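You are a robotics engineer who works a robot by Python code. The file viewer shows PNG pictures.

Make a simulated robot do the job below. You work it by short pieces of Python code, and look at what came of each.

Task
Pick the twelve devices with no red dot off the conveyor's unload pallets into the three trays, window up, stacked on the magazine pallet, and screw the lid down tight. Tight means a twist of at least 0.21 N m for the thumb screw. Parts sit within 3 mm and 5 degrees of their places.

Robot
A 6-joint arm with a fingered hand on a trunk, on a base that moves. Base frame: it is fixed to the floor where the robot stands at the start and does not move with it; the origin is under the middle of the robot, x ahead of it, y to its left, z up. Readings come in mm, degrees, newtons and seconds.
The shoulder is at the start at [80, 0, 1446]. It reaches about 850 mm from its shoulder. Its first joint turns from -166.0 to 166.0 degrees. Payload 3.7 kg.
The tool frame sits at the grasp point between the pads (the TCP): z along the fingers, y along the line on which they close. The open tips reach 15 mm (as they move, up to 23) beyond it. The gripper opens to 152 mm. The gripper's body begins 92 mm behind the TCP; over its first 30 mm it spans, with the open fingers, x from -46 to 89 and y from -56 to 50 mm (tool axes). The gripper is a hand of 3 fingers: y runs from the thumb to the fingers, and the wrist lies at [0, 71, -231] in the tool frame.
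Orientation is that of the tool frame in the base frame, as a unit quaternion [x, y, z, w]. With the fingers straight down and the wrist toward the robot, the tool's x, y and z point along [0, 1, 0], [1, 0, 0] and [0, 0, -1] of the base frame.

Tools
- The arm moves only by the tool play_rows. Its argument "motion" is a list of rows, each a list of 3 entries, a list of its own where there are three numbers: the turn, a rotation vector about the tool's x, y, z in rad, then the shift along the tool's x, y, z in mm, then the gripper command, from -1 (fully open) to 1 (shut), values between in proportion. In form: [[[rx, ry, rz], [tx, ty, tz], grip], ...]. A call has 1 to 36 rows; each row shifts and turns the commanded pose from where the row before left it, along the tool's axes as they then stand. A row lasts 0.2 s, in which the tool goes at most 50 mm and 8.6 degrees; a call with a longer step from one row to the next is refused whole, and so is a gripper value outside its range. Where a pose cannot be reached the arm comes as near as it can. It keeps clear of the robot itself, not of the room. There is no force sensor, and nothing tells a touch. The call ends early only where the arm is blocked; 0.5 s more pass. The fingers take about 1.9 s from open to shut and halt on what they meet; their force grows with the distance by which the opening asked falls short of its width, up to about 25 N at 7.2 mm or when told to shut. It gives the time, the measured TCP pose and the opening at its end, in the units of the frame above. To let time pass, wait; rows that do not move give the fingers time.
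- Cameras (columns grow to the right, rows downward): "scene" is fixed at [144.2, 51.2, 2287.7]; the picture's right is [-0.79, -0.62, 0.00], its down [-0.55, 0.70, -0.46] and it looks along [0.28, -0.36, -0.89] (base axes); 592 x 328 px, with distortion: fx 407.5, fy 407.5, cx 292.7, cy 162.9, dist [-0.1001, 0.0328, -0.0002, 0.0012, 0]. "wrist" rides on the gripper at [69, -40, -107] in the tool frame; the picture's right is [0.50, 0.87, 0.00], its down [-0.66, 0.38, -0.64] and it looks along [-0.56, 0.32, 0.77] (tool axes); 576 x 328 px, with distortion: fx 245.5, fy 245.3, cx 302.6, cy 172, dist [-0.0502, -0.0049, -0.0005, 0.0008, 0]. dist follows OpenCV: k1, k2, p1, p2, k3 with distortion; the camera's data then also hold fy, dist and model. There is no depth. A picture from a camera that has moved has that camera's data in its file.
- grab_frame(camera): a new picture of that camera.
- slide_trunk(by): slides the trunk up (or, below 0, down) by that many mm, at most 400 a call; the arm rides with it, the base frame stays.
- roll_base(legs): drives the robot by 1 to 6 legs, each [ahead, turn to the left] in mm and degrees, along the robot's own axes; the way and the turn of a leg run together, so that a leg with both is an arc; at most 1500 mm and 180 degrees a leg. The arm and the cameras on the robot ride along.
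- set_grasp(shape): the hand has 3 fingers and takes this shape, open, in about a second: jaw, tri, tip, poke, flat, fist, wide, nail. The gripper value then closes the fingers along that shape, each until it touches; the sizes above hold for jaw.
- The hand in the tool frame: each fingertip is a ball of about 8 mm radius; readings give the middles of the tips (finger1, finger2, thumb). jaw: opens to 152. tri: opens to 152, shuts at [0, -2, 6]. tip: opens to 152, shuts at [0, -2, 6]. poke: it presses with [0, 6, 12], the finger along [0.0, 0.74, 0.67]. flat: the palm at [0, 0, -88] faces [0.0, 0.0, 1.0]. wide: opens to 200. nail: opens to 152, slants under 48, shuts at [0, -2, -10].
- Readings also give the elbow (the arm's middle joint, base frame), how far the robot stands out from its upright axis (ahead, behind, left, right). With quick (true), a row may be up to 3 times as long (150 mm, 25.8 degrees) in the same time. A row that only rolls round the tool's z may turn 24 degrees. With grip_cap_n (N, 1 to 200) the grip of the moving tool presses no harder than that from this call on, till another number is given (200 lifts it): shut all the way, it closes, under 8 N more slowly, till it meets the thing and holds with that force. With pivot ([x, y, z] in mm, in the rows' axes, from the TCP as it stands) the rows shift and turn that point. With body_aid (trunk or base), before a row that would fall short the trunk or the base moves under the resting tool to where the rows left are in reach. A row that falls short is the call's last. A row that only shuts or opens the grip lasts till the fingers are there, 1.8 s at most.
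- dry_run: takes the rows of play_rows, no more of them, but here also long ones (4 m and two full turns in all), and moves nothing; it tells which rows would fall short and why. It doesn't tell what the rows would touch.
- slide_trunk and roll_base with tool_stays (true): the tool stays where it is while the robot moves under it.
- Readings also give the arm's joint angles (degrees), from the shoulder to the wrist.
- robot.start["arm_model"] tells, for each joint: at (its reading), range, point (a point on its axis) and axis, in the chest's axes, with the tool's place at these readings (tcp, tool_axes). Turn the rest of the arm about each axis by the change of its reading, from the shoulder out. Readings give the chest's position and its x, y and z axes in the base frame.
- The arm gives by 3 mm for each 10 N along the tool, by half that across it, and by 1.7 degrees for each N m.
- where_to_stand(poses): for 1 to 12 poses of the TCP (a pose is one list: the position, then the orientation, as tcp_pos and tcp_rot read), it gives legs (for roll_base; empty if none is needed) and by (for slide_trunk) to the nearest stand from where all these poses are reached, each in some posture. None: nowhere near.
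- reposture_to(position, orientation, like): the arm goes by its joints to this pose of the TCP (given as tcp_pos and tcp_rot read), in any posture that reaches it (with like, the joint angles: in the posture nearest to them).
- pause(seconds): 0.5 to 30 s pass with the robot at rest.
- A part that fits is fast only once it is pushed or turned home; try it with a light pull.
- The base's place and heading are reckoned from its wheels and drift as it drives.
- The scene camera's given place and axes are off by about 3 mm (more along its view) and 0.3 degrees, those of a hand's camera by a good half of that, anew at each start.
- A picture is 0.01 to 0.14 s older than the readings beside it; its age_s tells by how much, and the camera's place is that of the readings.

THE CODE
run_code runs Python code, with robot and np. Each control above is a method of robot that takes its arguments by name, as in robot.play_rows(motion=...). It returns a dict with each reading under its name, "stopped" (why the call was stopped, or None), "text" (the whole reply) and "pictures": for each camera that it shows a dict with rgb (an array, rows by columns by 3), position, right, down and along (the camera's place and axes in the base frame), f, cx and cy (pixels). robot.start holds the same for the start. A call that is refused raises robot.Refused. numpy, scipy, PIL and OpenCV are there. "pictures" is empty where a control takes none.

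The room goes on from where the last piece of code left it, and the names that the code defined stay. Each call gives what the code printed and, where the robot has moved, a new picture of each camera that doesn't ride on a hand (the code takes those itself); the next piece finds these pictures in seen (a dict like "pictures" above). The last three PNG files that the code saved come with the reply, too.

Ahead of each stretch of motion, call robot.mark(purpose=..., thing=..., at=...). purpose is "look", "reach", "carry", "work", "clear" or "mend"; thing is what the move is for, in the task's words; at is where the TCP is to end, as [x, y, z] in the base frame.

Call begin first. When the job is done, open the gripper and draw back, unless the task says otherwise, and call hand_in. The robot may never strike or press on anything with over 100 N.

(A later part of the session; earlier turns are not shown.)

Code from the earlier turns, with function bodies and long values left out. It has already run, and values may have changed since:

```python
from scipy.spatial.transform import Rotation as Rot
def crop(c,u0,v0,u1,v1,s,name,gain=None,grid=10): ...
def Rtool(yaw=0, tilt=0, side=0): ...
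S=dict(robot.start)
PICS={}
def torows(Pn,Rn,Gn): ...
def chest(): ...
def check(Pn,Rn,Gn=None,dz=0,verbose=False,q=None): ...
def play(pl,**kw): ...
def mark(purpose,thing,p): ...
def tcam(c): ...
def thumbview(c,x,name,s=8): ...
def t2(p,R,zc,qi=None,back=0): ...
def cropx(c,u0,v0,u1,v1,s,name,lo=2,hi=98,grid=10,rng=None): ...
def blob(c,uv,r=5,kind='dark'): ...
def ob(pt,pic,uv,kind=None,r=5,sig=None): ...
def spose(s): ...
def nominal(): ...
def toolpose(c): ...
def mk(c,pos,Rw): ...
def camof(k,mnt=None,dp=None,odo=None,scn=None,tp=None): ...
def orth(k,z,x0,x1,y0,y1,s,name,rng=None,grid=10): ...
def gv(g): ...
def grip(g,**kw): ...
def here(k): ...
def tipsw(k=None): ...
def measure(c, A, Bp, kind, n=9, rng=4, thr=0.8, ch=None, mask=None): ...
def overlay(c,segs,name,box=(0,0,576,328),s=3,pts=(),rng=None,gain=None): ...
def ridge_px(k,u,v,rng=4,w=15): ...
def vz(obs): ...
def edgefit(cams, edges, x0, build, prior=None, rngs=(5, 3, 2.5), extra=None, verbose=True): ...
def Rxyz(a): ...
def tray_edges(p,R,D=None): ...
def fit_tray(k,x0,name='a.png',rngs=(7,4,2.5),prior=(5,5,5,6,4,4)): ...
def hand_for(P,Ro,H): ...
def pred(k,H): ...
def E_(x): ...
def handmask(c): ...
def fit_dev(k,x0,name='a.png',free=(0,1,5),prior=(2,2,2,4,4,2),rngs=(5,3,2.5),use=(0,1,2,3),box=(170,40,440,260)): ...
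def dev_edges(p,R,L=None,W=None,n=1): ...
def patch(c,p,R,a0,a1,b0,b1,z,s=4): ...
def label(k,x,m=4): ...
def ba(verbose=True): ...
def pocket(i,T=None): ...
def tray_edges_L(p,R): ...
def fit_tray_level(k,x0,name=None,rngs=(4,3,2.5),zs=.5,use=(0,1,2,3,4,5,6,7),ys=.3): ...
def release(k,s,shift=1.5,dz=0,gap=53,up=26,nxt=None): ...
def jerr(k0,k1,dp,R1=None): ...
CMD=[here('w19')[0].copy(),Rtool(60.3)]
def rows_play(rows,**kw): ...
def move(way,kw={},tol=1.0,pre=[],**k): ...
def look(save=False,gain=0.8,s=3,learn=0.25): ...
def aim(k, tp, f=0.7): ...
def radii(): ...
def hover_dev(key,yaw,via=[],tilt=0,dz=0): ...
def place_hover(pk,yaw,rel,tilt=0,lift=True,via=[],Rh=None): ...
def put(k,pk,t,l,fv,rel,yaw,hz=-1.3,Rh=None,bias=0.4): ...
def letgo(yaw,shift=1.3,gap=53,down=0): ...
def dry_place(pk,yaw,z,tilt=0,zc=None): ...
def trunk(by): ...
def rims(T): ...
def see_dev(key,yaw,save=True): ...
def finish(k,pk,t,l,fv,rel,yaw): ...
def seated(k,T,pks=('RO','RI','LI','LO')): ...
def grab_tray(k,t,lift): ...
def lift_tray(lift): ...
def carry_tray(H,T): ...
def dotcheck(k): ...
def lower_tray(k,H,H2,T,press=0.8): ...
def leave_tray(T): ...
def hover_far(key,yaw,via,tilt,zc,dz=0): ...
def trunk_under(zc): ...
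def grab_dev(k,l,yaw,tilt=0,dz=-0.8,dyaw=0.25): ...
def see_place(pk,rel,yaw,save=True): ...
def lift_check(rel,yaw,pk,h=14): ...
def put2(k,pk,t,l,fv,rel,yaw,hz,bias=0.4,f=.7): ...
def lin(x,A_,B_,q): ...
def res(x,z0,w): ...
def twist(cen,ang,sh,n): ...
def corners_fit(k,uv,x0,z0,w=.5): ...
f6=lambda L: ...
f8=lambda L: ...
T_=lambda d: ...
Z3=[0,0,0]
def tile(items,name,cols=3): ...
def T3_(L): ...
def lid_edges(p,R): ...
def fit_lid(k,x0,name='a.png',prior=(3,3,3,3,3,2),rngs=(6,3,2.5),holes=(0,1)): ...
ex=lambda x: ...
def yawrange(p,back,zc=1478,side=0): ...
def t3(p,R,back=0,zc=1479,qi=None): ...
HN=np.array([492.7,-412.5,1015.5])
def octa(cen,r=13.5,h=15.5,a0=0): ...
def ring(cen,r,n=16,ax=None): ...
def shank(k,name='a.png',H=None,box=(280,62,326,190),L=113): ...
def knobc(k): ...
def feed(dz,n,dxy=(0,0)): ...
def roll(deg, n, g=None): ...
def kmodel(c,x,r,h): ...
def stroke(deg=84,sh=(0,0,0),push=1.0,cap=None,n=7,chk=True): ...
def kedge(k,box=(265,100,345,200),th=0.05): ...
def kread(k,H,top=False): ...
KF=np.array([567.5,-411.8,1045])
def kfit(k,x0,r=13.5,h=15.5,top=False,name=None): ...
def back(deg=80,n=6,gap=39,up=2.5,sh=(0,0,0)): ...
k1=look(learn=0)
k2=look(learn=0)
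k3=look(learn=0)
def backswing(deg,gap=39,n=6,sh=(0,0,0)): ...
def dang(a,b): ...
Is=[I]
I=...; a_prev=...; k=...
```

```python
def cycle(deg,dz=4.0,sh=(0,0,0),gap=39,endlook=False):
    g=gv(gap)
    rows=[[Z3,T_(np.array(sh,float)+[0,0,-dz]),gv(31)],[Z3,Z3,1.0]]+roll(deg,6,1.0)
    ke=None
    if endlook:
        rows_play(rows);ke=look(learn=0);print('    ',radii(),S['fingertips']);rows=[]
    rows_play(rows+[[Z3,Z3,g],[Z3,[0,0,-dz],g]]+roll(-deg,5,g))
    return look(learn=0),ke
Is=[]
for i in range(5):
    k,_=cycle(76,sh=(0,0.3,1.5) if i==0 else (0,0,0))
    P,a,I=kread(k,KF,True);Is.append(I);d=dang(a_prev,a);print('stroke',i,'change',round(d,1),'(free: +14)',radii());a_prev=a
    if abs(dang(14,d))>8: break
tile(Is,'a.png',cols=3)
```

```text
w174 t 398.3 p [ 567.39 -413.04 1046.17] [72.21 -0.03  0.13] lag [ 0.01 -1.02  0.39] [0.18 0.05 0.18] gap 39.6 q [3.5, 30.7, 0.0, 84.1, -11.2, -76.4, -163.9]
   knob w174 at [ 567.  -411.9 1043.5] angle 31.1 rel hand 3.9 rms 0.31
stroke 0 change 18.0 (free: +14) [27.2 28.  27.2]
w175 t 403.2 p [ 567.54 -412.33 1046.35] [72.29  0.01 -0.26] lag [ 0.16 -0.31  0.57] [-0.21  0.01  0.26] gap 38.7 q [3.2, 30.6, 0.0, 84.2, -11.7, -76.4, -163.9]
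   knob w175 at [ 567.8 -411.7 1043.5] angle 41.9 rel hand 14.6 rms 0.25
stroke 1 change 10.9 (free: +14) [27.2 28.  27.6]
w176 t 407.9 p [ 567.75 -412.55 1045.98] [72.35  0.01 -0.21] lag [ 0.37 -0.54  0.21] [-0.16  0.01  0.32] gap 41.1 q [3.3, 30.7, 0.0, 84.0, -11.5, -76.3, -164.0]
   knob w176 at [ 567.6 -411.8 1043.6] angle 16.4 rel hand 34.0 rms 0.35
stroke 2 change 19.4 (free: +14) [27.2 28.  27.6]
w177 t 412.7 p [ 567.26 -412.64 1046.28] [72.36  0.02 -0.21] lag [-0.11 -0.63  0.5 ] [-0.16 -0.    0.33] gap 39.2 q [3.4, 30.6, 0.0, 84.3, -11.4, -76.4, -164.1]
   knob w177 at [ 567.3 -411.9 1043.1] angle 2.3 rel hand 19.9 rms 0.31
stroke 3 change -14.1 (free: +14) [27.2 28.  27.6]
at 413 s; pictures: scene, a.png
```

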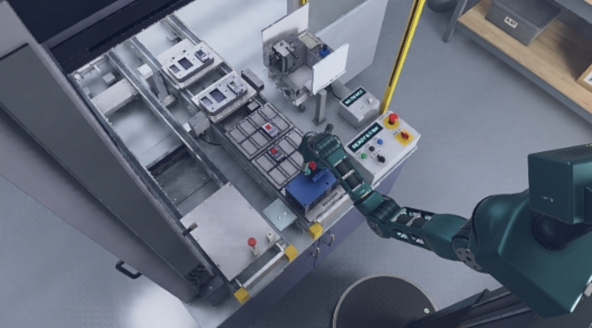

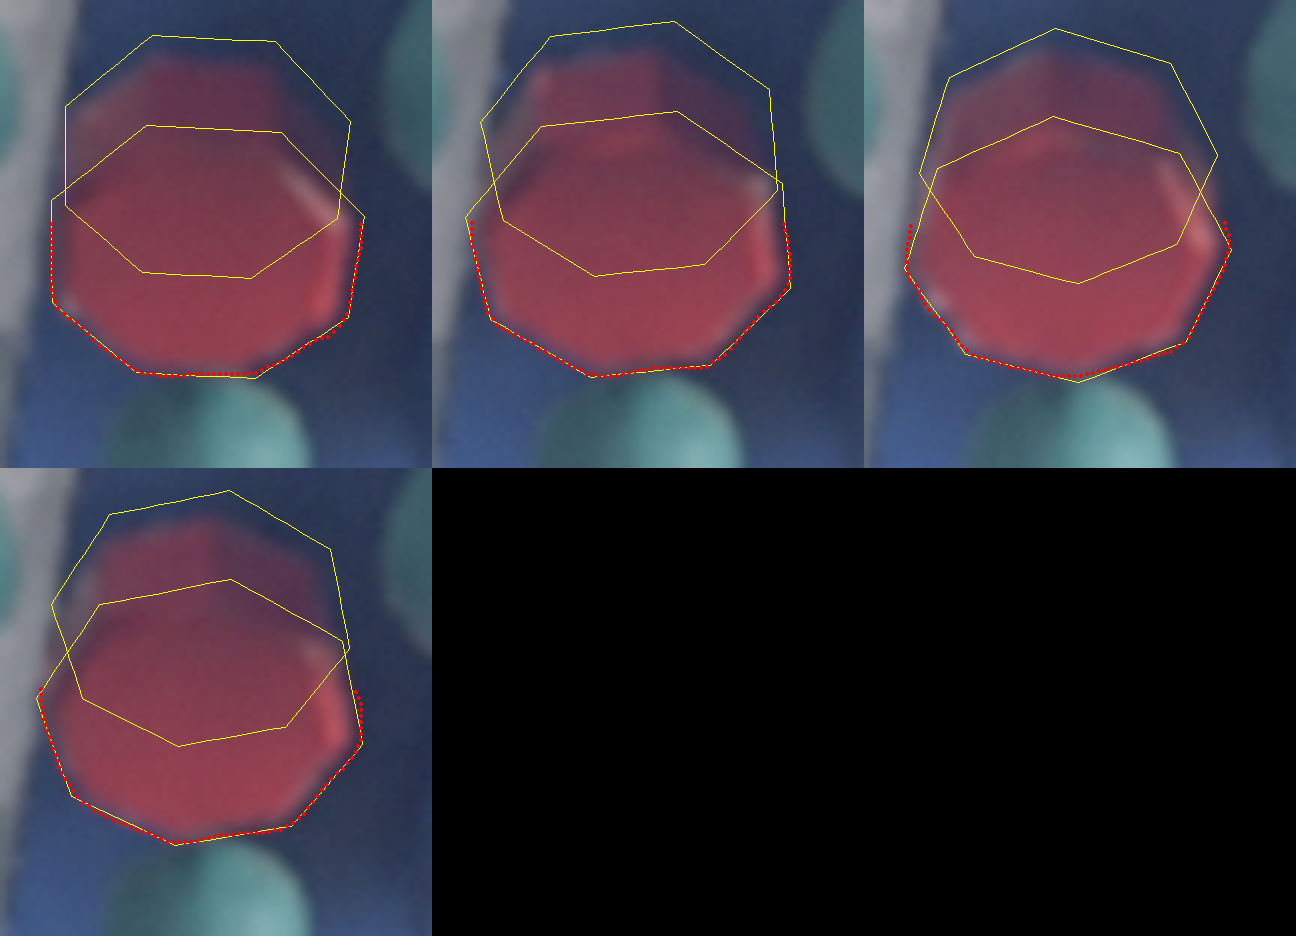

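```python
rows_play([[Z3,T_([0,0,-4.5]),gv(31)],[Z3,Z3,1.0],[Z3,Z3,1.0]])
k1=look(learn=0);print(radii(),S['fingertips']);Is=[kread(k1,KF,True)[2]]
rows_play(roll(24,4,1.0))
k2=look(learn=0);print(radii(),S['fingertips']);Is.append(kread(k2,KF,True)[2])
tile(Is,'a.png',cols=2)
```

```text
w178 t 414.2 p [ 566.06 -412.87 1040.36] [72.24 -0.01 -0.1 ] lag [-1.32 -0.86 -0.92] [-0.05  0.03  0.21] gap 28.1 q [3.3, 30.2, 0.0, 83.7, -11.6, -75.6, -163.6]
[17.9 18.4 20.5] [[15.4, 9.2, 4.6], [-16.2, 8.8, 4.3], [0.2, -20.5, 5.4]]
   knob w178 at [ 566.9 -411.9 1041.2] angle 0.5 rel hand 18.2 rms 0.77
w179 t 415.6 p [ 566.63 -412.43 1040.58] [48.12  0.14  0.12] lag [-0.74 -0.42 -0.7 ] [ 0.18 -0.12  0.09] gap 28.1 q [0.3, 32.9, 0.0, 78.8, -27.0, -81.8, -138.7]
[17.9 18.4 18.9] [[15.4, 9.2, 4.6], [-16.2, 8.8, 4.3], [0.0, -18.9, 4.0]]
   knob w179 at [ 568.5 -412.  1042.6] angle 25.1 rel hand 22.0 rms 0.66
at 416 s; pictures: scene, a.png
```

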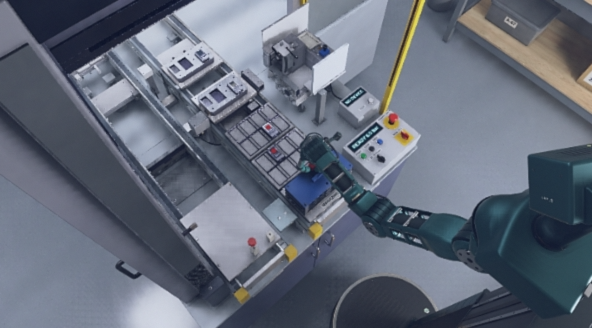

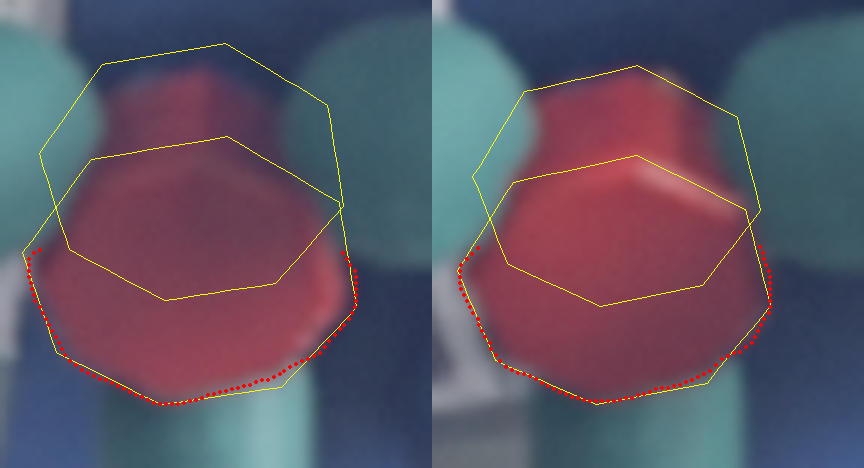

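```python
Is=[]
for st in (26,28):
    rows_play(roll(st,4,1.0))
    k2=look(learn=0);print(radii(),S['fingertips']);Is.append(kread(k2,KF,True)[2])
tile(Is,'a.png',cols=2)
```

```text
w180 t 416.7 p [ 567.   -411.73 1040.98] [22.24  0.06 -0.04] lag [-0.37  0.28 -0.3 ] [ 0.01 -0.04  0.2 ] gap 28.4 q [-1.8, 38.0, 0.0, 69.2, -37.9, -92.4, -114.3]
[17.9 18.4 18.9] [[15.4, 9.2, 4.6], [-16.2, 8.8, 4.3], [0.0, -18.9, 4.0]]
   knob w180 at [ 568.2 -412.4 1044.2] angle 1.7 rel hand 24.5 rms 0.36
w181 t 417.8 p [ 567.09 -410.72 1039.87] [-5.5   0.3  -0.15] lag [-0.29  1.29 -1.41] [-0.1  -0.28  0.47] gap 28.4 q [-2.1, 45.5, 0.0, 54.5, -40.9, -104.2, -88.3]
[17.9 17.9 18.9] [[15.4, 9.2, 4.6], [-15.5, 9.0, 3.8], [0.0, -18.9, 4.0]]
   knob w181 at [ 567.6 -412.  1042.6] angle 17.4 rel hand 22.9 rms 0.54
at 418 s; pictures: scene, a.png
```

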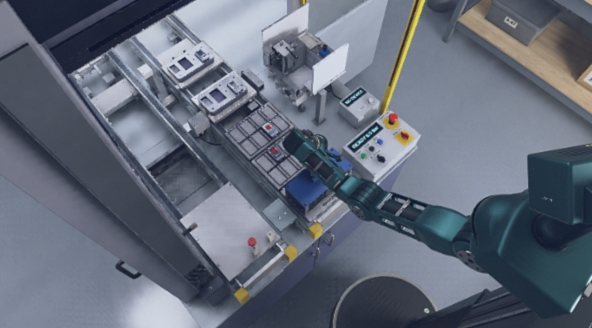

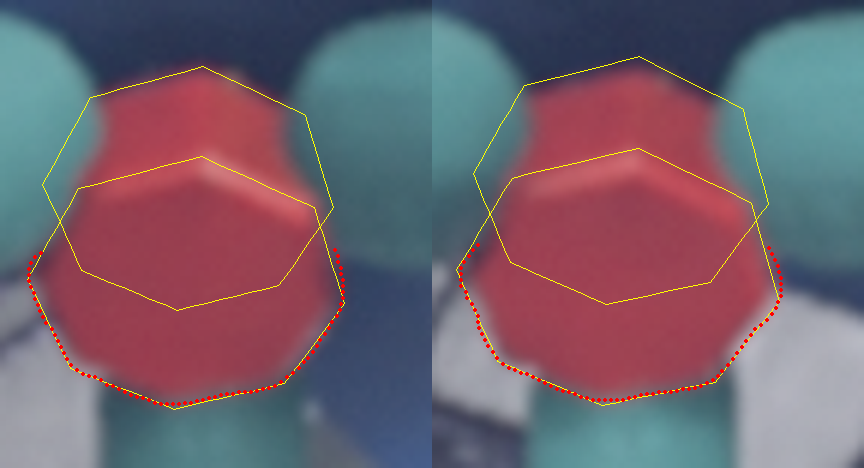

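```python
g=gv(39);rows_play([[Z3,Z3,g],[Z3,[0,0,-4.],g]]+roll(-78,5,g));k=look(learn=0)
P,a_prev,I=kread(k,KF,True);Is=[I]
for i in range(5):
    k,_=cycle(76)
    P,a,I=kread(k,KF,True);Is.append(I);d=dang(a_prev,a);print('stroke',i,'change',round(d,1),'(free: +14)',radii());a_prev=a
    if abs(dang(14,d))>8: break
tile(Is,'a.png',cols=3)
```

```text
w182 t 420.4 p [ 568.65 -412.34 1044.74] [72.31  0.08  0.03] lag [ 1.28 -0.33 -0.54] [ 0.08 -0.06  0.28] gap 39.0 q [3.3, 30.8, 0.0, 83.8, -11.3, -76.2, -163.8]
   knob w182 at [ 567.4 -411.8 1041.5] angle 17.0 rel hand 34.7 rms 0.33
w183 t 425.6 p [ 568.23 -412.33 1045.19] [72.36 -0.11 -0.08] lag [ 0.86 -0.33 -0.09] [-0.02  0.13  0.32] gap 38.7 q [3.3, 30.9, 0.0, 83.8, -11.5, -76.4, -164.0]
   knob w183 at [ 567.4 -411.8 1041.5] angle 33.1 rel hand 5.7 rms 0.18
stroke 0 change 16.1 (free: +14) [28.  28.6 27.8]
w184 t 430.5 p [ 567.49 -413.38 1045.9 ] [72.32 -0.12 -0.15] lag [ 0.12 -1.38  0.62] [-0.09  0.14  0.28] gap 39.6 q [3.3, 30.8, 0.0, 83.8, -11.7, -76.3, -163.9]
   knob w184 at [ 567.  -411.9 1042.1] angle 3.5 rel hand 21.2 rms 0.3
stroke 1 change 15.4 (free: +14) [28.  28.6 27.1]
w185 t 435.0 p [ 567.25 -412.78 1045.34] [72.1  -0.12 -0.08] lag [-0.12 -0.79  0.06] [-0.02  0.14  0.07] gap 38.1 q [3.3, 30.8, 0.0, 83.9, -11.6, -76.4, -163.7]
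   knob w185 at [ 567.  -411.9 1042.5] angle 20.3 rel hand 38.2 rms 0.41
stroke 2 change 16.8 (free: +14) [28.  26.5 27.1]
w186 t 439.4 p [ 567.1  -413.22 1046.27] [72.17  0.1  -0.21] lag [-0.26 -1.23  0.99] [-0.16 -0.08  0.14] gap 39.7 q [3.2, 30.6, 0.0, 84.2, -11.7, -76.4, -163.8]
   knob w186 at [ 567.4 -411.8 1041. ] angle 34.6 rel hand 7.4 rms 0.2
stroke 3 change 14.3 (free: +14) [28.  27.  28.7]
w187 t 444.3 p [ 567.44 -413.38 1045.78] [72.36 -0.02 -0.23] lag [ 0.07 -1.39  0.5 ] [-0.18  0.04  0.33] gap 40.1 q [3.3, 30.8, 0.0, 83.8, -11.6, -76.3, -164.0]
   knob w187 at [ 567.1 -411.9 1041.6] angle 6.0 rel hand 23.6 rms 0.22
stroke 4 change 16.3 (free: +14) [28.  27.  26.7]
at 444 s; pictures: scene, a.png
```

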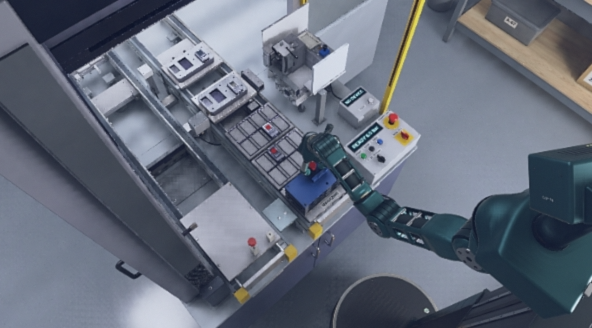

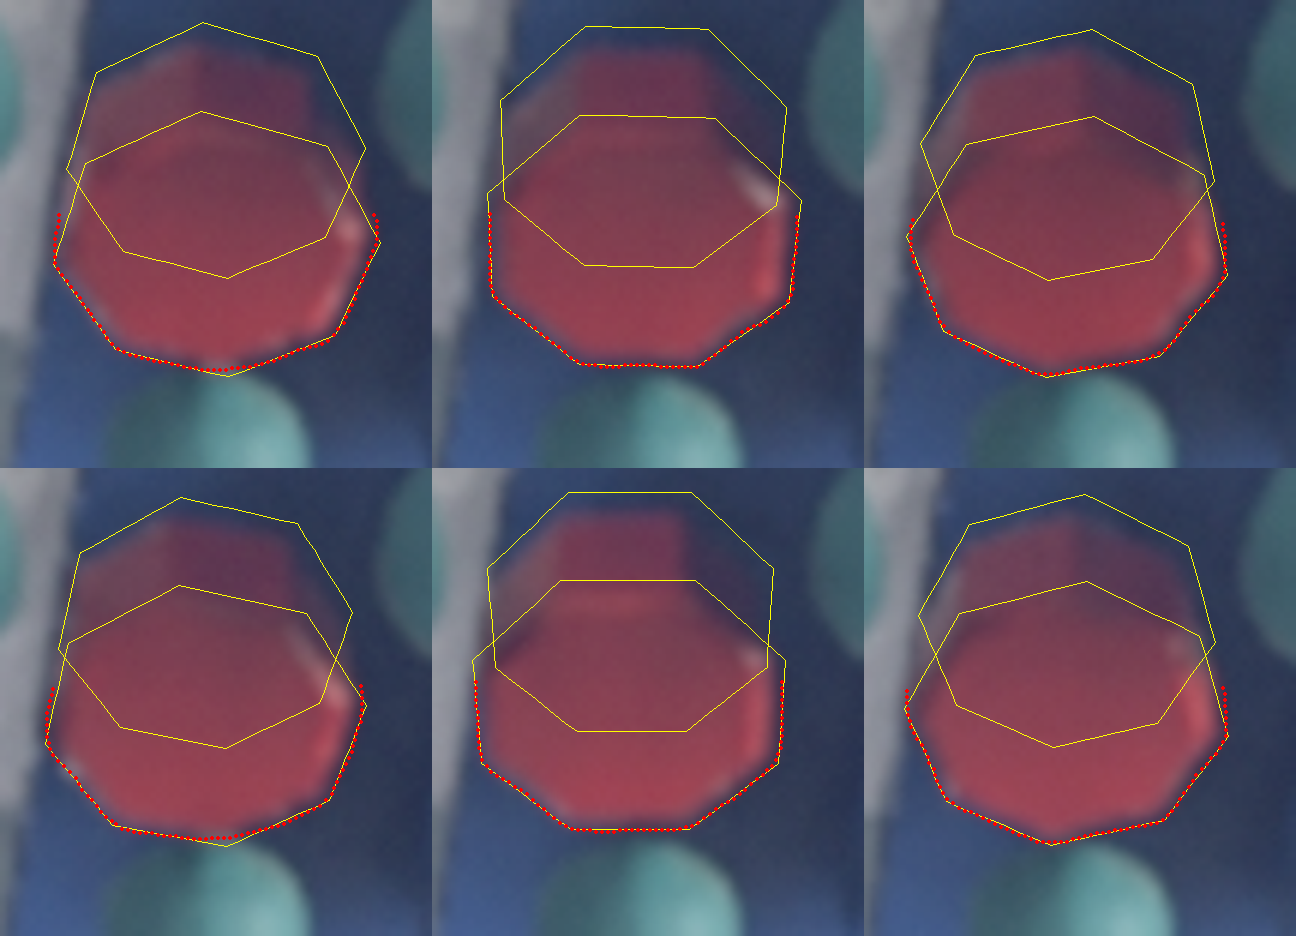

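```python
Is=[]
for i in range(6):
    k,_=cycle(76,dz=5.)
    P,a,I=kread(k,KF,True);Is.append(I);d=dang(a_prev,a);print('stroke',i,'change',round(d,1),'(free: +14)',radii());a_prev=a
    if abs(dang(15,d))>7: break
tile(Is,'a.png',cols=3)
```

```text
w188 t 448.7 p [ 567.9  -412.42 1045.62] [72.15  0.07 -0.36] lag [ 0.54 -0.44  0.34] [-0.31 -0.05  0.12] gap 39.5 q [3.1, 30.7, 0.0, 83.9, -12.0, -76.1, -163.7]
   knob w188 at [ 567.  -411.9 1042.3] angle 35.7 rel hand 8.6 rms 0.23
stroke 0 change -15.2 (free: +14) [28. 27. 28.]
at 449 s; pictures: scene, a.png
```

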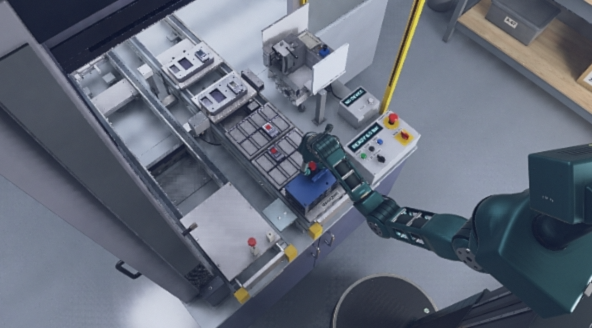

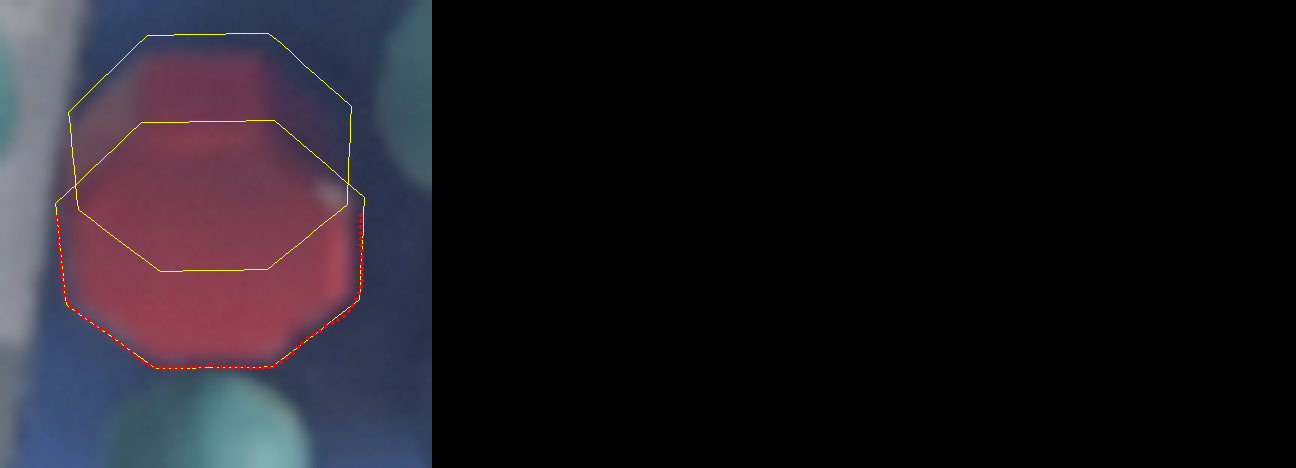

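```python
rows_play([[Z3,T_([0,0,-5.5]),gv(31)],[Z3,Z3,1.0]])
k1=look(learn=0);print(radii(),S['fingertips']);Is=[kread(k1,KF,True)[2]]
rows_play(roll(24,4,1.0))
k2=look(learn=0);print(radii(),S['fingertips']);Is.append(kread(k2,KF,True)[2])
tile(Is,'a.png',cols=2)
```

```text
w189 t 450.4 p [ 566.87 -412.64 1038.09] [72.04 -0.23 -0.04] lag [-0.49 -0.65 -1.69] [0.01 0.25 0.01] gap 20.3 q [3.3, 30.4, 0.0, 83.1, -11.6, -75.3, -163.5]
[18.  18.5 19.1] [[16.0, 8.3, 5.7], [-15.9, 9.5, 5.9], [0.0, -19.1, 5.8]]
   knob w189 at [ 567.  -411.9 1041.1] angle 36.6 rel hand 9.5 rms 0.58
w190 t 451.5 p [ 567.12 -412.42 1038.25] [48.06  0.06  0.17] lag [-0.25 -0.44 -1.53] [ 0.22 -0.04  0.02] gap 20.3 q [0.3, 32.9, 0.0, 78.3, -27.1, -81.4, -138.5]
[18.  18.5 18.4] [[16.0, 8.3, 5.7], [-15.9, 9.5, 5.9], [0.0, -18.4, 5.1]]
   knob w190 at [ 568.  -411.9 1041.5] angle 13.3 rel hand 10.2 rms 0.4
at 452 s; pictures: scene, a.png
```

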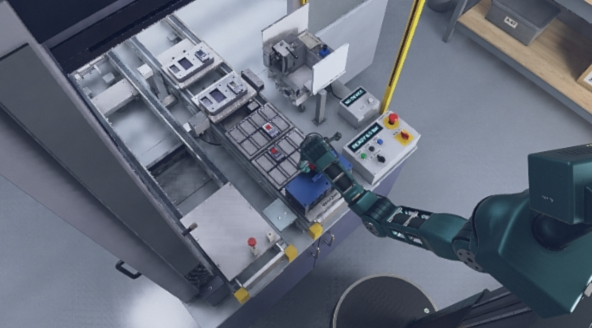

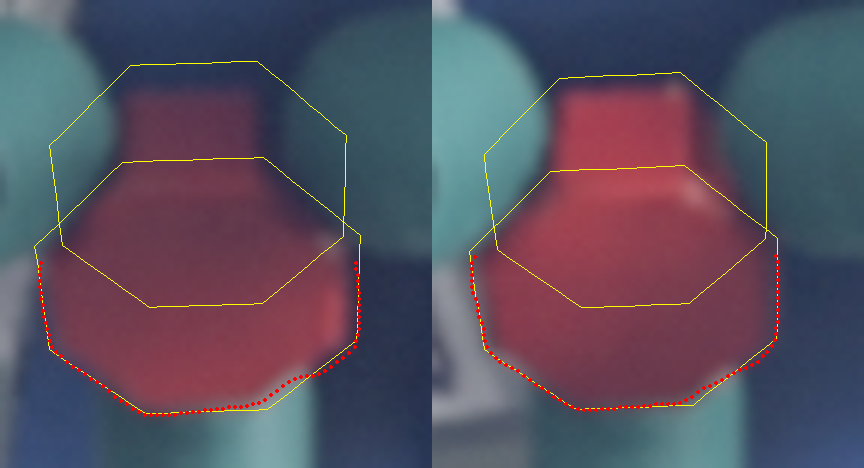

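```python
rows_play(roll(54,5,1.0));k2=look(learn=0);print(radii());kread(k2,KF,True)
g=gv(39);rows_play([[Z3,Z3,g],[Z3,[0,0,-5.5],g]]+roll(-78,5,g));k=look(learn=0)
P,a,I=kread(k,KF,True);Is=[I];d=dang(36.3,a);print('change',d,'(free +12)');a_prev=a;bad=0
if abs(dang(12,d))<7:
  for i in range(5):
    k,_=cycle(76,dz=5.)
    P,a,I=kread(k,KF,True);Is.append(I);d=dang(a_prev,a);print('stroke',i,'change',round(d,1),'(free: +14)',radii());a_prev=a
    bad=bad+1 if abs(dang(15,d))>7 else 0
    if bad>=2 or abs(d)<6: break
tile(Is,'a.png',cols=3)
```

```text
w191 t 453.5 p [ 567.35 -411.87 1039.21] [-5.72 -0.14 -0.26] lag [-0.02  0.11 -0.57] [-0.21  0.16  0.25] gap 20.1 q [-2.1, 45.7, 0.0, 53.7, -40.8, -104.2, -88.1]
[18.  18.5 19.6]
   knob w191 at [ 567.8 -412.4 1043. ] angle 3.5 rel hand 9.2 rms 0.31
w192 t 456.9 p [ 567.56 -413.09 1045.23] [71.94 -0.15 -0.26] lag [ 0.2  -1.11 -0.05] [-0.2   0.17 -0.09] gap 39.7 q [3.2, 30.9, 0.0, 83.6, -11.8, -76.2, -163.5]
   knob w192 at [ 566.5 -412.  1041.3] angle 2.1 rel hand 20.2 rms 0.31
change 10.849041291541724 (free +12)
w193 t 461.6 p [ 568.36 -412.53 1045.81] [72.29 -0.08 -0.2 ] lag [ 1.   -0.56  0.53] [-0.15  0.11  0.26] gap 39.7 q [3.2, 30.8, 0.0, 83.9, -11.5, -76.3, -163.9]
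   knob w193 at [ 567.5 -411.8 1040.6] angle 31.0 rel hand 3.7 rms 0.29
stroke 0 change -16.1 (free: +14) [28.1 28.  28.2]
w194 t 466.5 p [ 568.13 -412.18 1045.63] [72.25 -0.2  -0.19] lag [ 0.77 -0.22  0.35] [-0.14  0.22  0.22] gap 39.7 q [3.2, 30.9, 0.0, 83.8, -11.6, -76.5, -163.9]
   knob w194 at [ 567.8 -411.7 1040.6] angle 6.3 rel hand 24.1 rms 0.25
stroke 1 change 20.3 (free: +14) [28.1 28.  28.2]
w195 t 471.5 p [ 568.27 -412.36 1045.75] [72.23  0.12  0.14] lag [ 0.91 -0.4   0.47] [ 0.19 -0.1   0.2 ] gap 40.7 q [3.4, 30.7, 0.0, 84.0, -11.3, -76.2, -163.9]
   knob w195 at [ 567.8 -411.7 1041.9] angle 42.7 rel hand 15.4 rms 0.24
stroke 2 change -8.7 (free: +14) [28.1 28.  28.2]
w196 t 476.4 p [ 567.93 -412.52 1046.01] [72.31 -0.11 -0.12] lag [ 0.57 -0.56  0.73] [-0.06  0.13  0.27] gap 38.9 q [3.3, 30.9, 0.0, 83.8, -11.5, -76.4, -163.9]
   knob w196 at [ 567.4 -411.8 1040.6] angle 43.5 rel hand 16.2 rms 0.28
stroke 3 change 0.9 (free: +14) [28.1 28.  28.2]
at 476 s; pictures: scene, a.png
```

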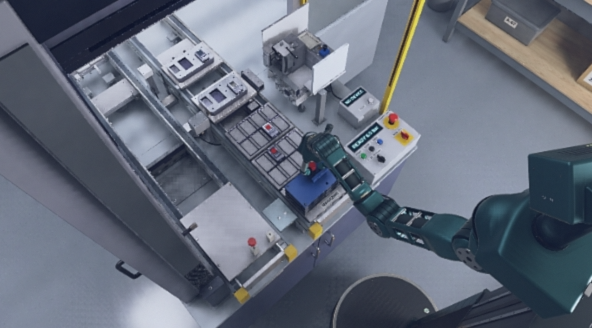

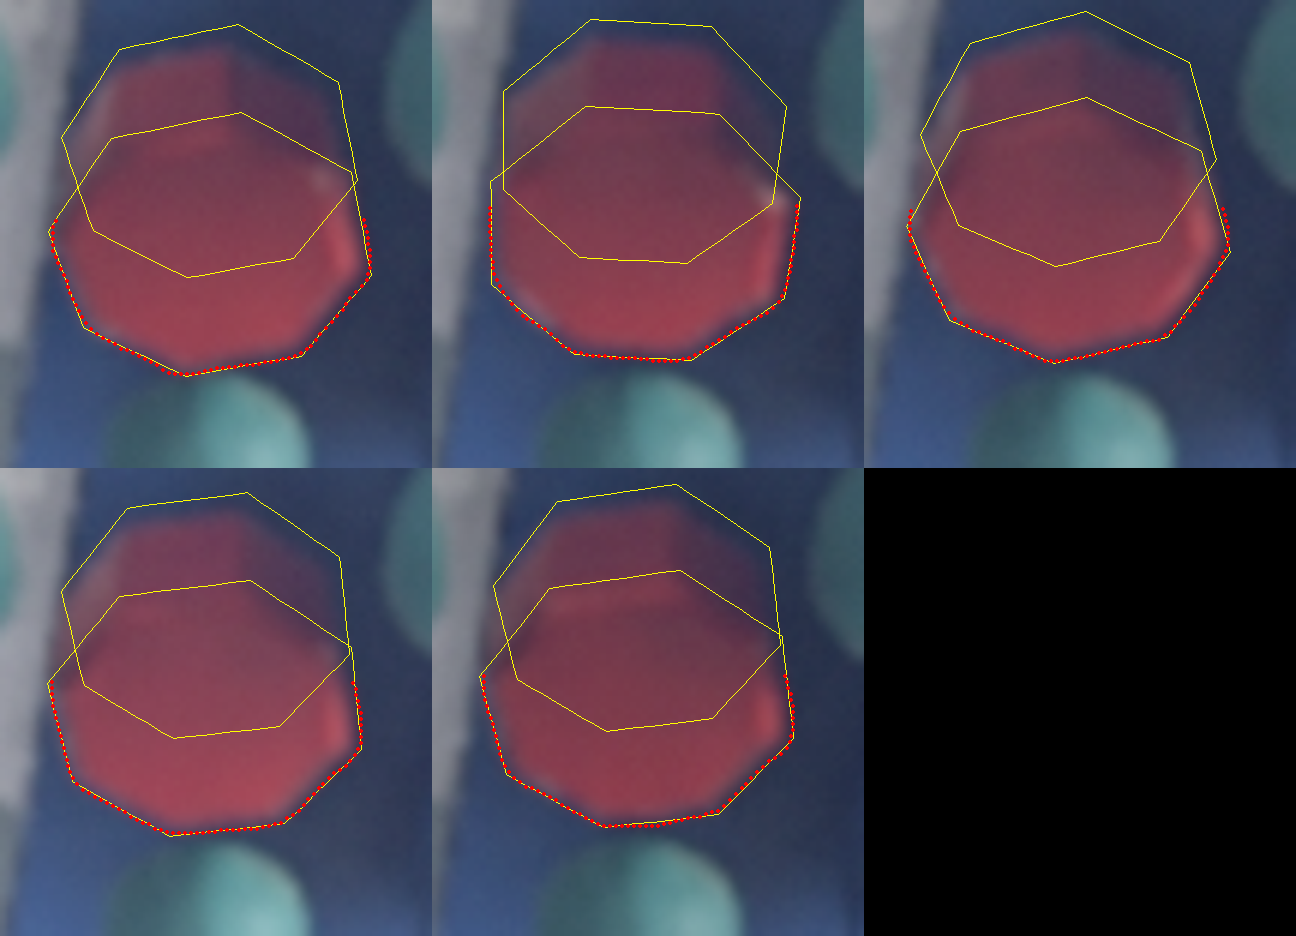

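```python
rows_play([[Z3,T_([0,0,-6.0]),gv(31)],[Z3,Z3,1.0],[Z3,Z3,1.0]])
k1=look(learn=0);print(radii(),S['fingertips']);Is=[kread(k1,KF,True)[2]]
for st in (11,11):
    rows_play(roll(st,3,1.0))
    k2=look(learn=0);print(radii(),S['fingertips']);Is.append(kread(k2,KF,True)[2])
tile(Is,'a.png',cols=3)
```

```text
w197 t 478.5 p [ 567.53 -412.74 1040.17] [72.04 -0.36 -0.02] lag [ 0.17 -0.78  0.89] [0.04 0.38 0.  ] gap 29.7 q [3.2, 30.6, 0.0, 83.0, -11.7, -75.6, -163.4]
[18.3 18.6 19.3] [[15.8, 9.2, 3.9], [-16.3, 8.9, 3.5], [-0.1, -19.3, 4.2]]
   knob w197 at [ 567.4 -411.8 1040.2] angle 40.1 rel hand 13.1 rms 0.95
w198 t 479.6 p [ 565.97 -411.73 1040.22] [61.86 -0.38 -0.1 ] lag [-1.39  0.23  0.94] [-0.04  0.4   0.83] gap 29.6 q [1.7, 31.5, 0.0, 81.3, -18.9, -77.6, -152.6]
[17.1 16.4 19.9] [[14.5, 9.1, 3.5], [-14.6, 7.4, 3.7], [-0.4, -19.9, 4.8]]
   knob w198 at [ 567.3 -411.8 1041. ] angle 41.5 rel hand 24.6 rms 1.15
w199 t 480.7 p [ 568.74 -411.3  1040.4 ] [50.86 -0.04  0.26] lag [1.38 0.66 1.12] [0.32 0.06 0.83] gap 29.3 q [0.6, 32.8, 0.0, 79.0, -25.4, -80.7, -141.4]
[20.2 16.4 18. ] [[17.5, 10.1, 3.9], [-14.6, 7.4, 3.7], [-0.2, -18.0, 4.6]]
   knob w199 at [ 567.7 -411.8 1041.2] angle 4.1 rel hand 43.2 rms 1.16
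at 481 s; pictures: scene, a.png
```

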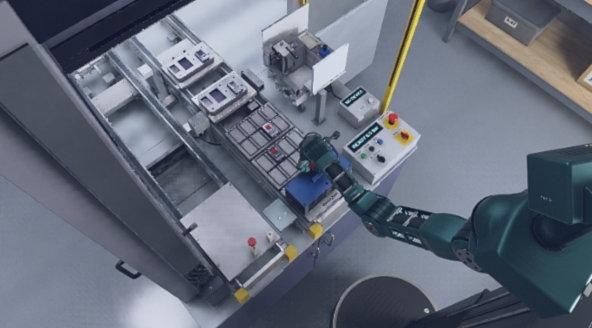

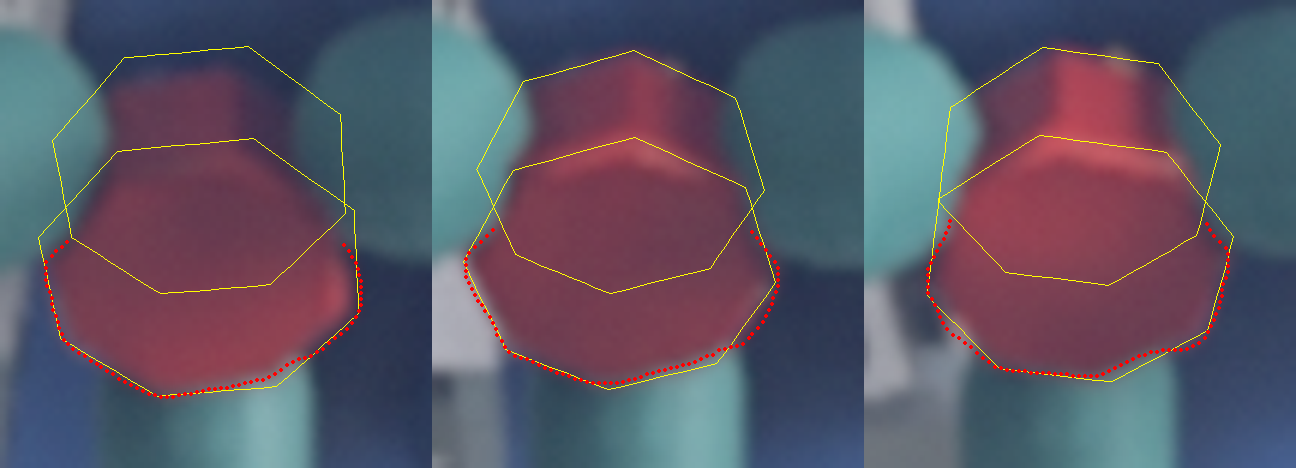

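```python
p0=CMD[0].copy();R0=CMD[1].copy()
mark('clear','thumb screw',p0+[0,0,40])
rows_play([[Z3,Z3,gv(38)]])
tp=np.array([499.3,-84.0,1064.])
mark('reach','second thumb screw',[499,-84,1034.5])
way=[(p0+[0,0,22],R0,gv(38),16,5),(p0+[-8,35,52],Rtool(54),gv(46),36,25),(tp+[6,-30,22],Rtool(60),gv(46),42,20),(tp,Rtool(60),gv(46),16)]
move(way)
k=look(save=True,s=2)
c=camof(k)
O=overlay(c,octa([499.5,-83.5,1037.5])+ring([498,-84.1,967.5],4),'a.png',box=(260,50,345,190),s=7,gain=0.7)
```

```text
rows 13 ik err 0.0 qmin [ -38.   33.    0.   64.  -37.  -96. -145.] qmax [   0.   43.    0.   89.  -26.  -81. -116.] elbow zmin [ 257. -378. 1206.]
w200 t 485.9 p [ 498.31  -83.43 1063.51] [59.78  0.11 -0.02] lag [-0.99  0.57 -0.49] [-0.02 -0.11 -0.22] gap 46.9 q [-37.8, 43.3, 0.0, 63.9, -37.5, -91.5, -115.4]
at 486 s; pictures: scene, w200.png, a.png
```

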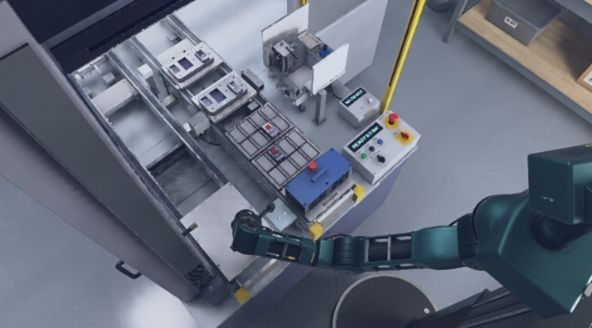

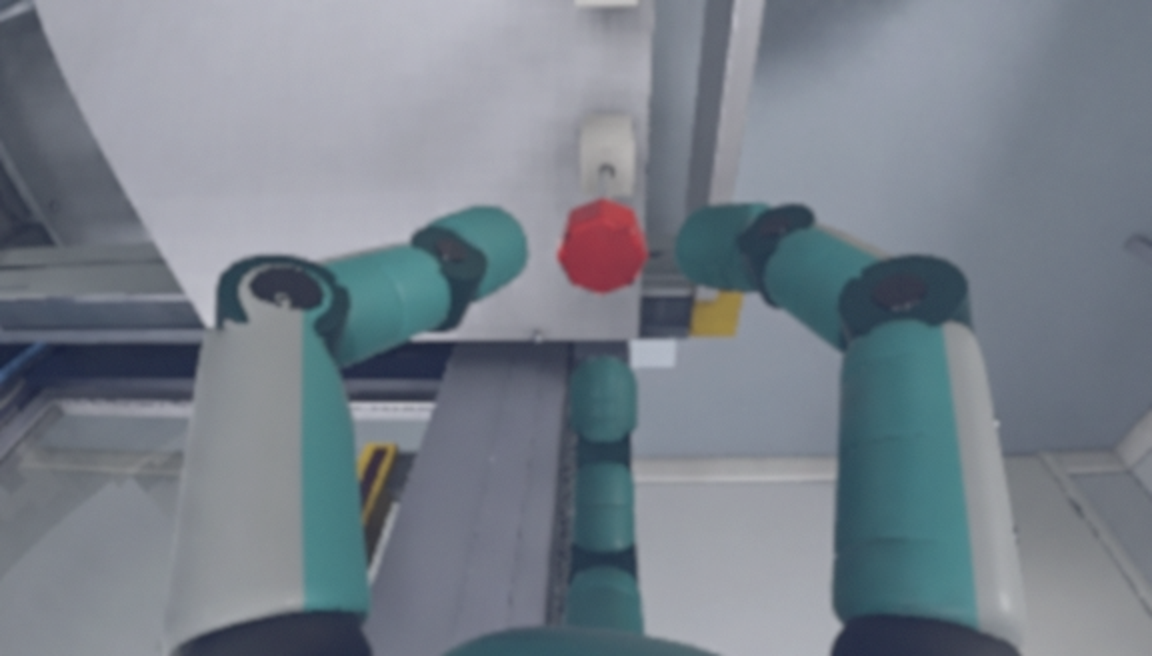

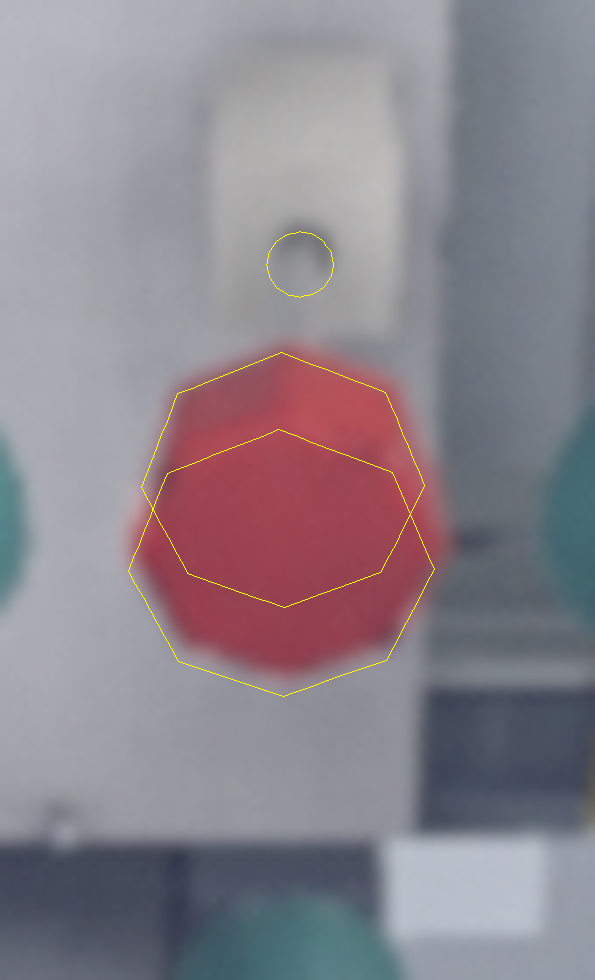

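```python
move([(np.array([497.6,-85.6,1035.]),Rtool(60),gv(40),14)])
k=look(learn=0)
c=camof(k);p,R=here(k)
O=overlay(c,octa([p[0],p[1],1037.5])+ring([p[0],p[1],967.5],4),None,box=(260,60,345,200),s=6,gain=0.7)
tile([crop(PICS[k],260,60,345,200,6,None,gain=.7),O],'a.png',cols=2)
```

```text
rows 3 ik err 0.0 qmin [ -38.   42.    0.   60.  -37.  -91. -116.] qmax [ -38.   43.    0.   64.  -37.  -87. -113.] elbow zmin [ 237. -222. 1244.]
w201 t 486.9 p [ 496.48  -86.16 1035.76] [60.25 -0.   -0.1 ] lag [-1.12 -0.56  0.76] [-0.1   0.    0.25] gap 38.1 q [-37.8, 41.8, 0.0, 60.7, -37.3, -87.5, -113.0]
at 487 s; pictures: scene, a.png
```

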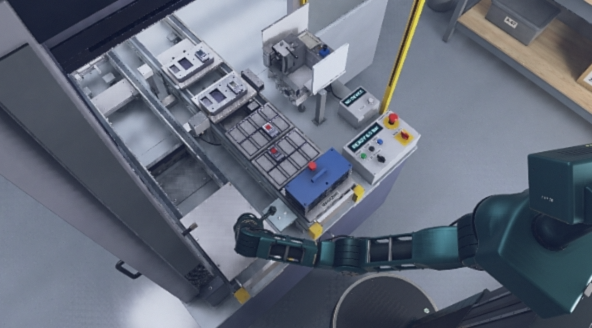

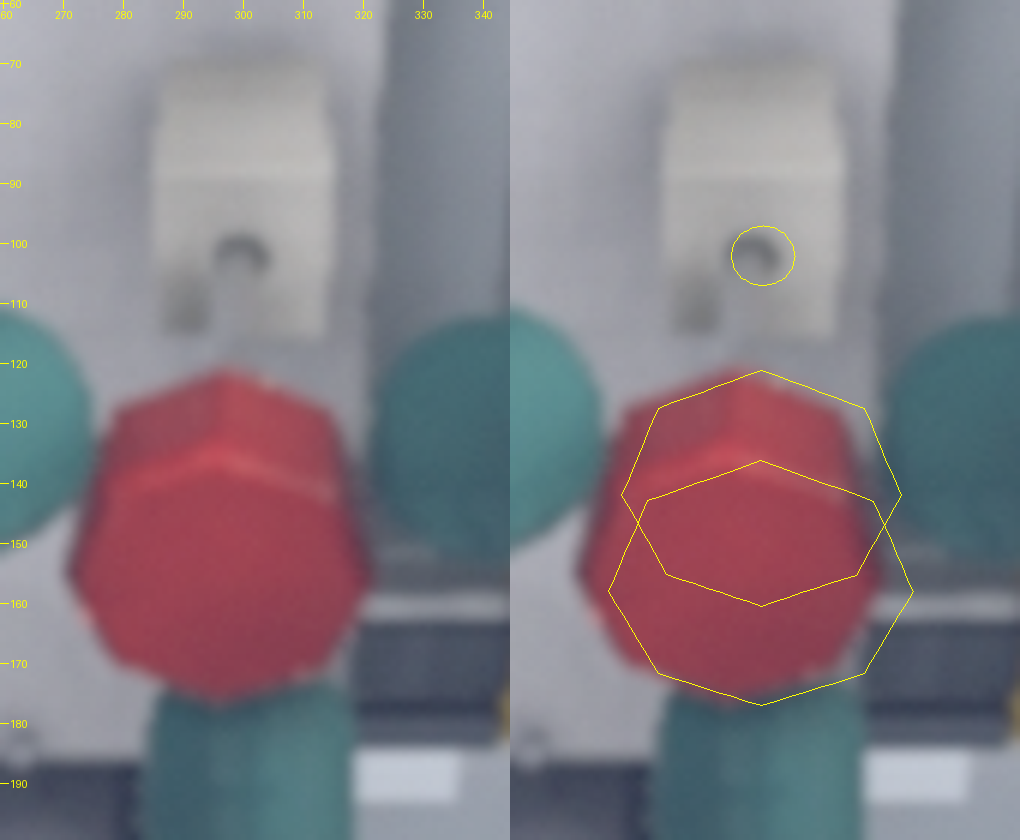

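```python
rows_play([[Z3,T_([1.4,0.6,-0.6]),gv(33)],[Z3,T_([0.5,0.2,-0.3]),gv(27)],[Z3,Z3,1.0]],grip_cap_n=14)
k=look(learn=0);print(radii(),S['fingertips'])
c=camof(k);p,R=here(k)
O=overlay(c,octa([p[0],p[1],1037.5])+ring([p[0],p[1],967.5],4),None,box=(260,60,345,200),s=6,gain=0.7)
tile([crop(PICS[k],260,60,345,200,6,None,gain=.7),O],'a.png',cols=2)
```

```text
w202 t 488.0 p [ 498.7   -84.65 1034.52] [60.26  0.01 -0.16] lag [-0.8   0.15  0.42] [-0.16 -0.01  0.26] gap 30.5 q [-37.7, 42.3, 0.0, 59.5, -37.3, -86.9, -112.7]
[19.3 17.5 20.1] [[16.5, 10.0, 3.8], [-14.7, 9.5, 4.1], [0.4, -20.1, 4.0]]
at 488 s; pictures: scene, a.png
```

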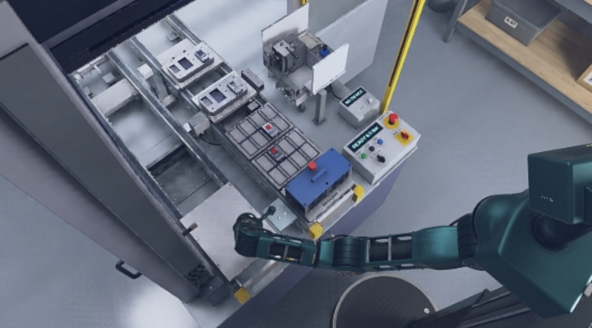

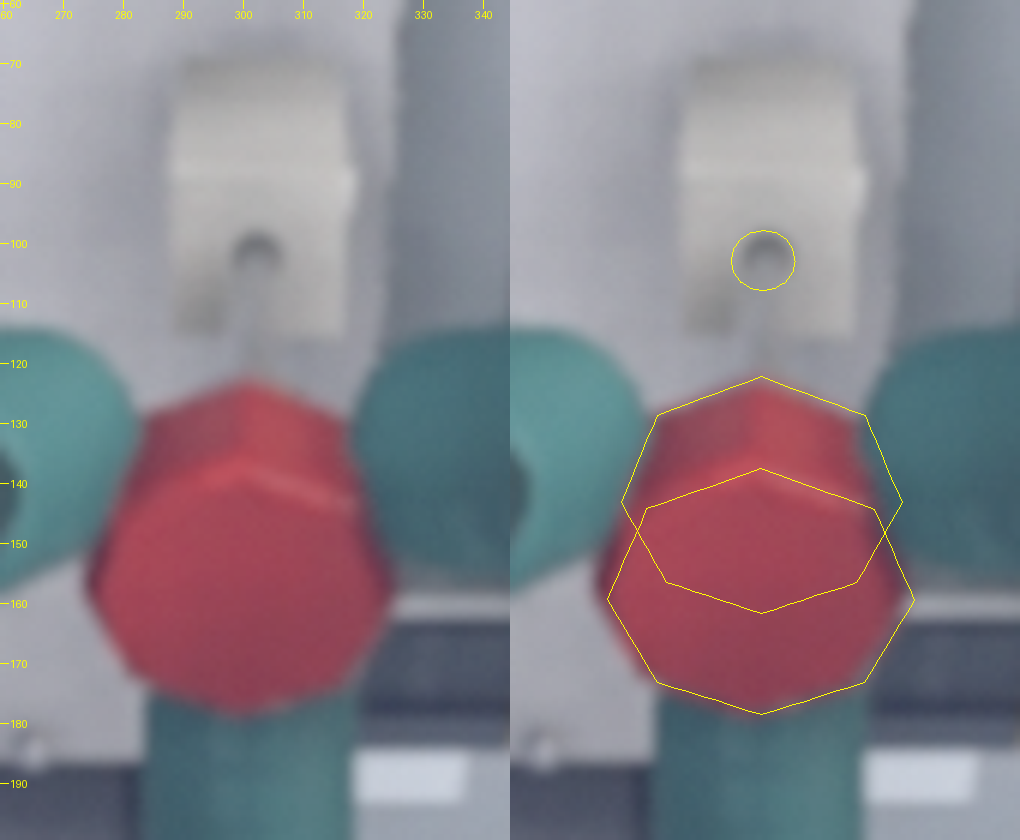

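```python
p0=CMD[0].copy()
tp=np.array([492.6,-412.3,1141.])
mark('carry','second thumb screw',[492.6,-412.3,1043])
way=[(p0+[0,0,25],Rtool(60),1.0,14),(p0+[0,0,65],Rtool(60),1.0,22,5),(np.array([p0[0]-2,p0[1]-30,1148]),Rtool(60),1.0,36,30),(tp+[0,10,10],Rtool(68),1.0,42,12),(tp,Rtool(68),1.0,14)]
move(way)
k=look(save=True,s=2,learn=0);print(radii(),S['fingertips'])
shank(k,H=HN)
```

```text
rows 14 ik err 0.0 qmin [ -38.   28.    0.   59.  -38. -106. -166.] qmax [   3.   45.    0.  113.  -14.  -87. -112.] elbow zmin [ 235. -387. 1190.]
w203 t 491.3 p [ 493.06 -413.76 1139.02] [68.02  0.14 -0.21] lag [ 0.46 -1.46 -1.98] [-0.21 -0.14  0.02] gap 29.3 q [2.7, 28.0, 0.0, 112.8, -14.6, -102.5, -166.0]
[19.3 17.5 20. ] [[16.5, 10.0, 3.8], [-14.7, 9.5, 4.1], [-0.5, -20.0, 5.1]]
at 491 s; pictures: scene, w203.png, a.png
```

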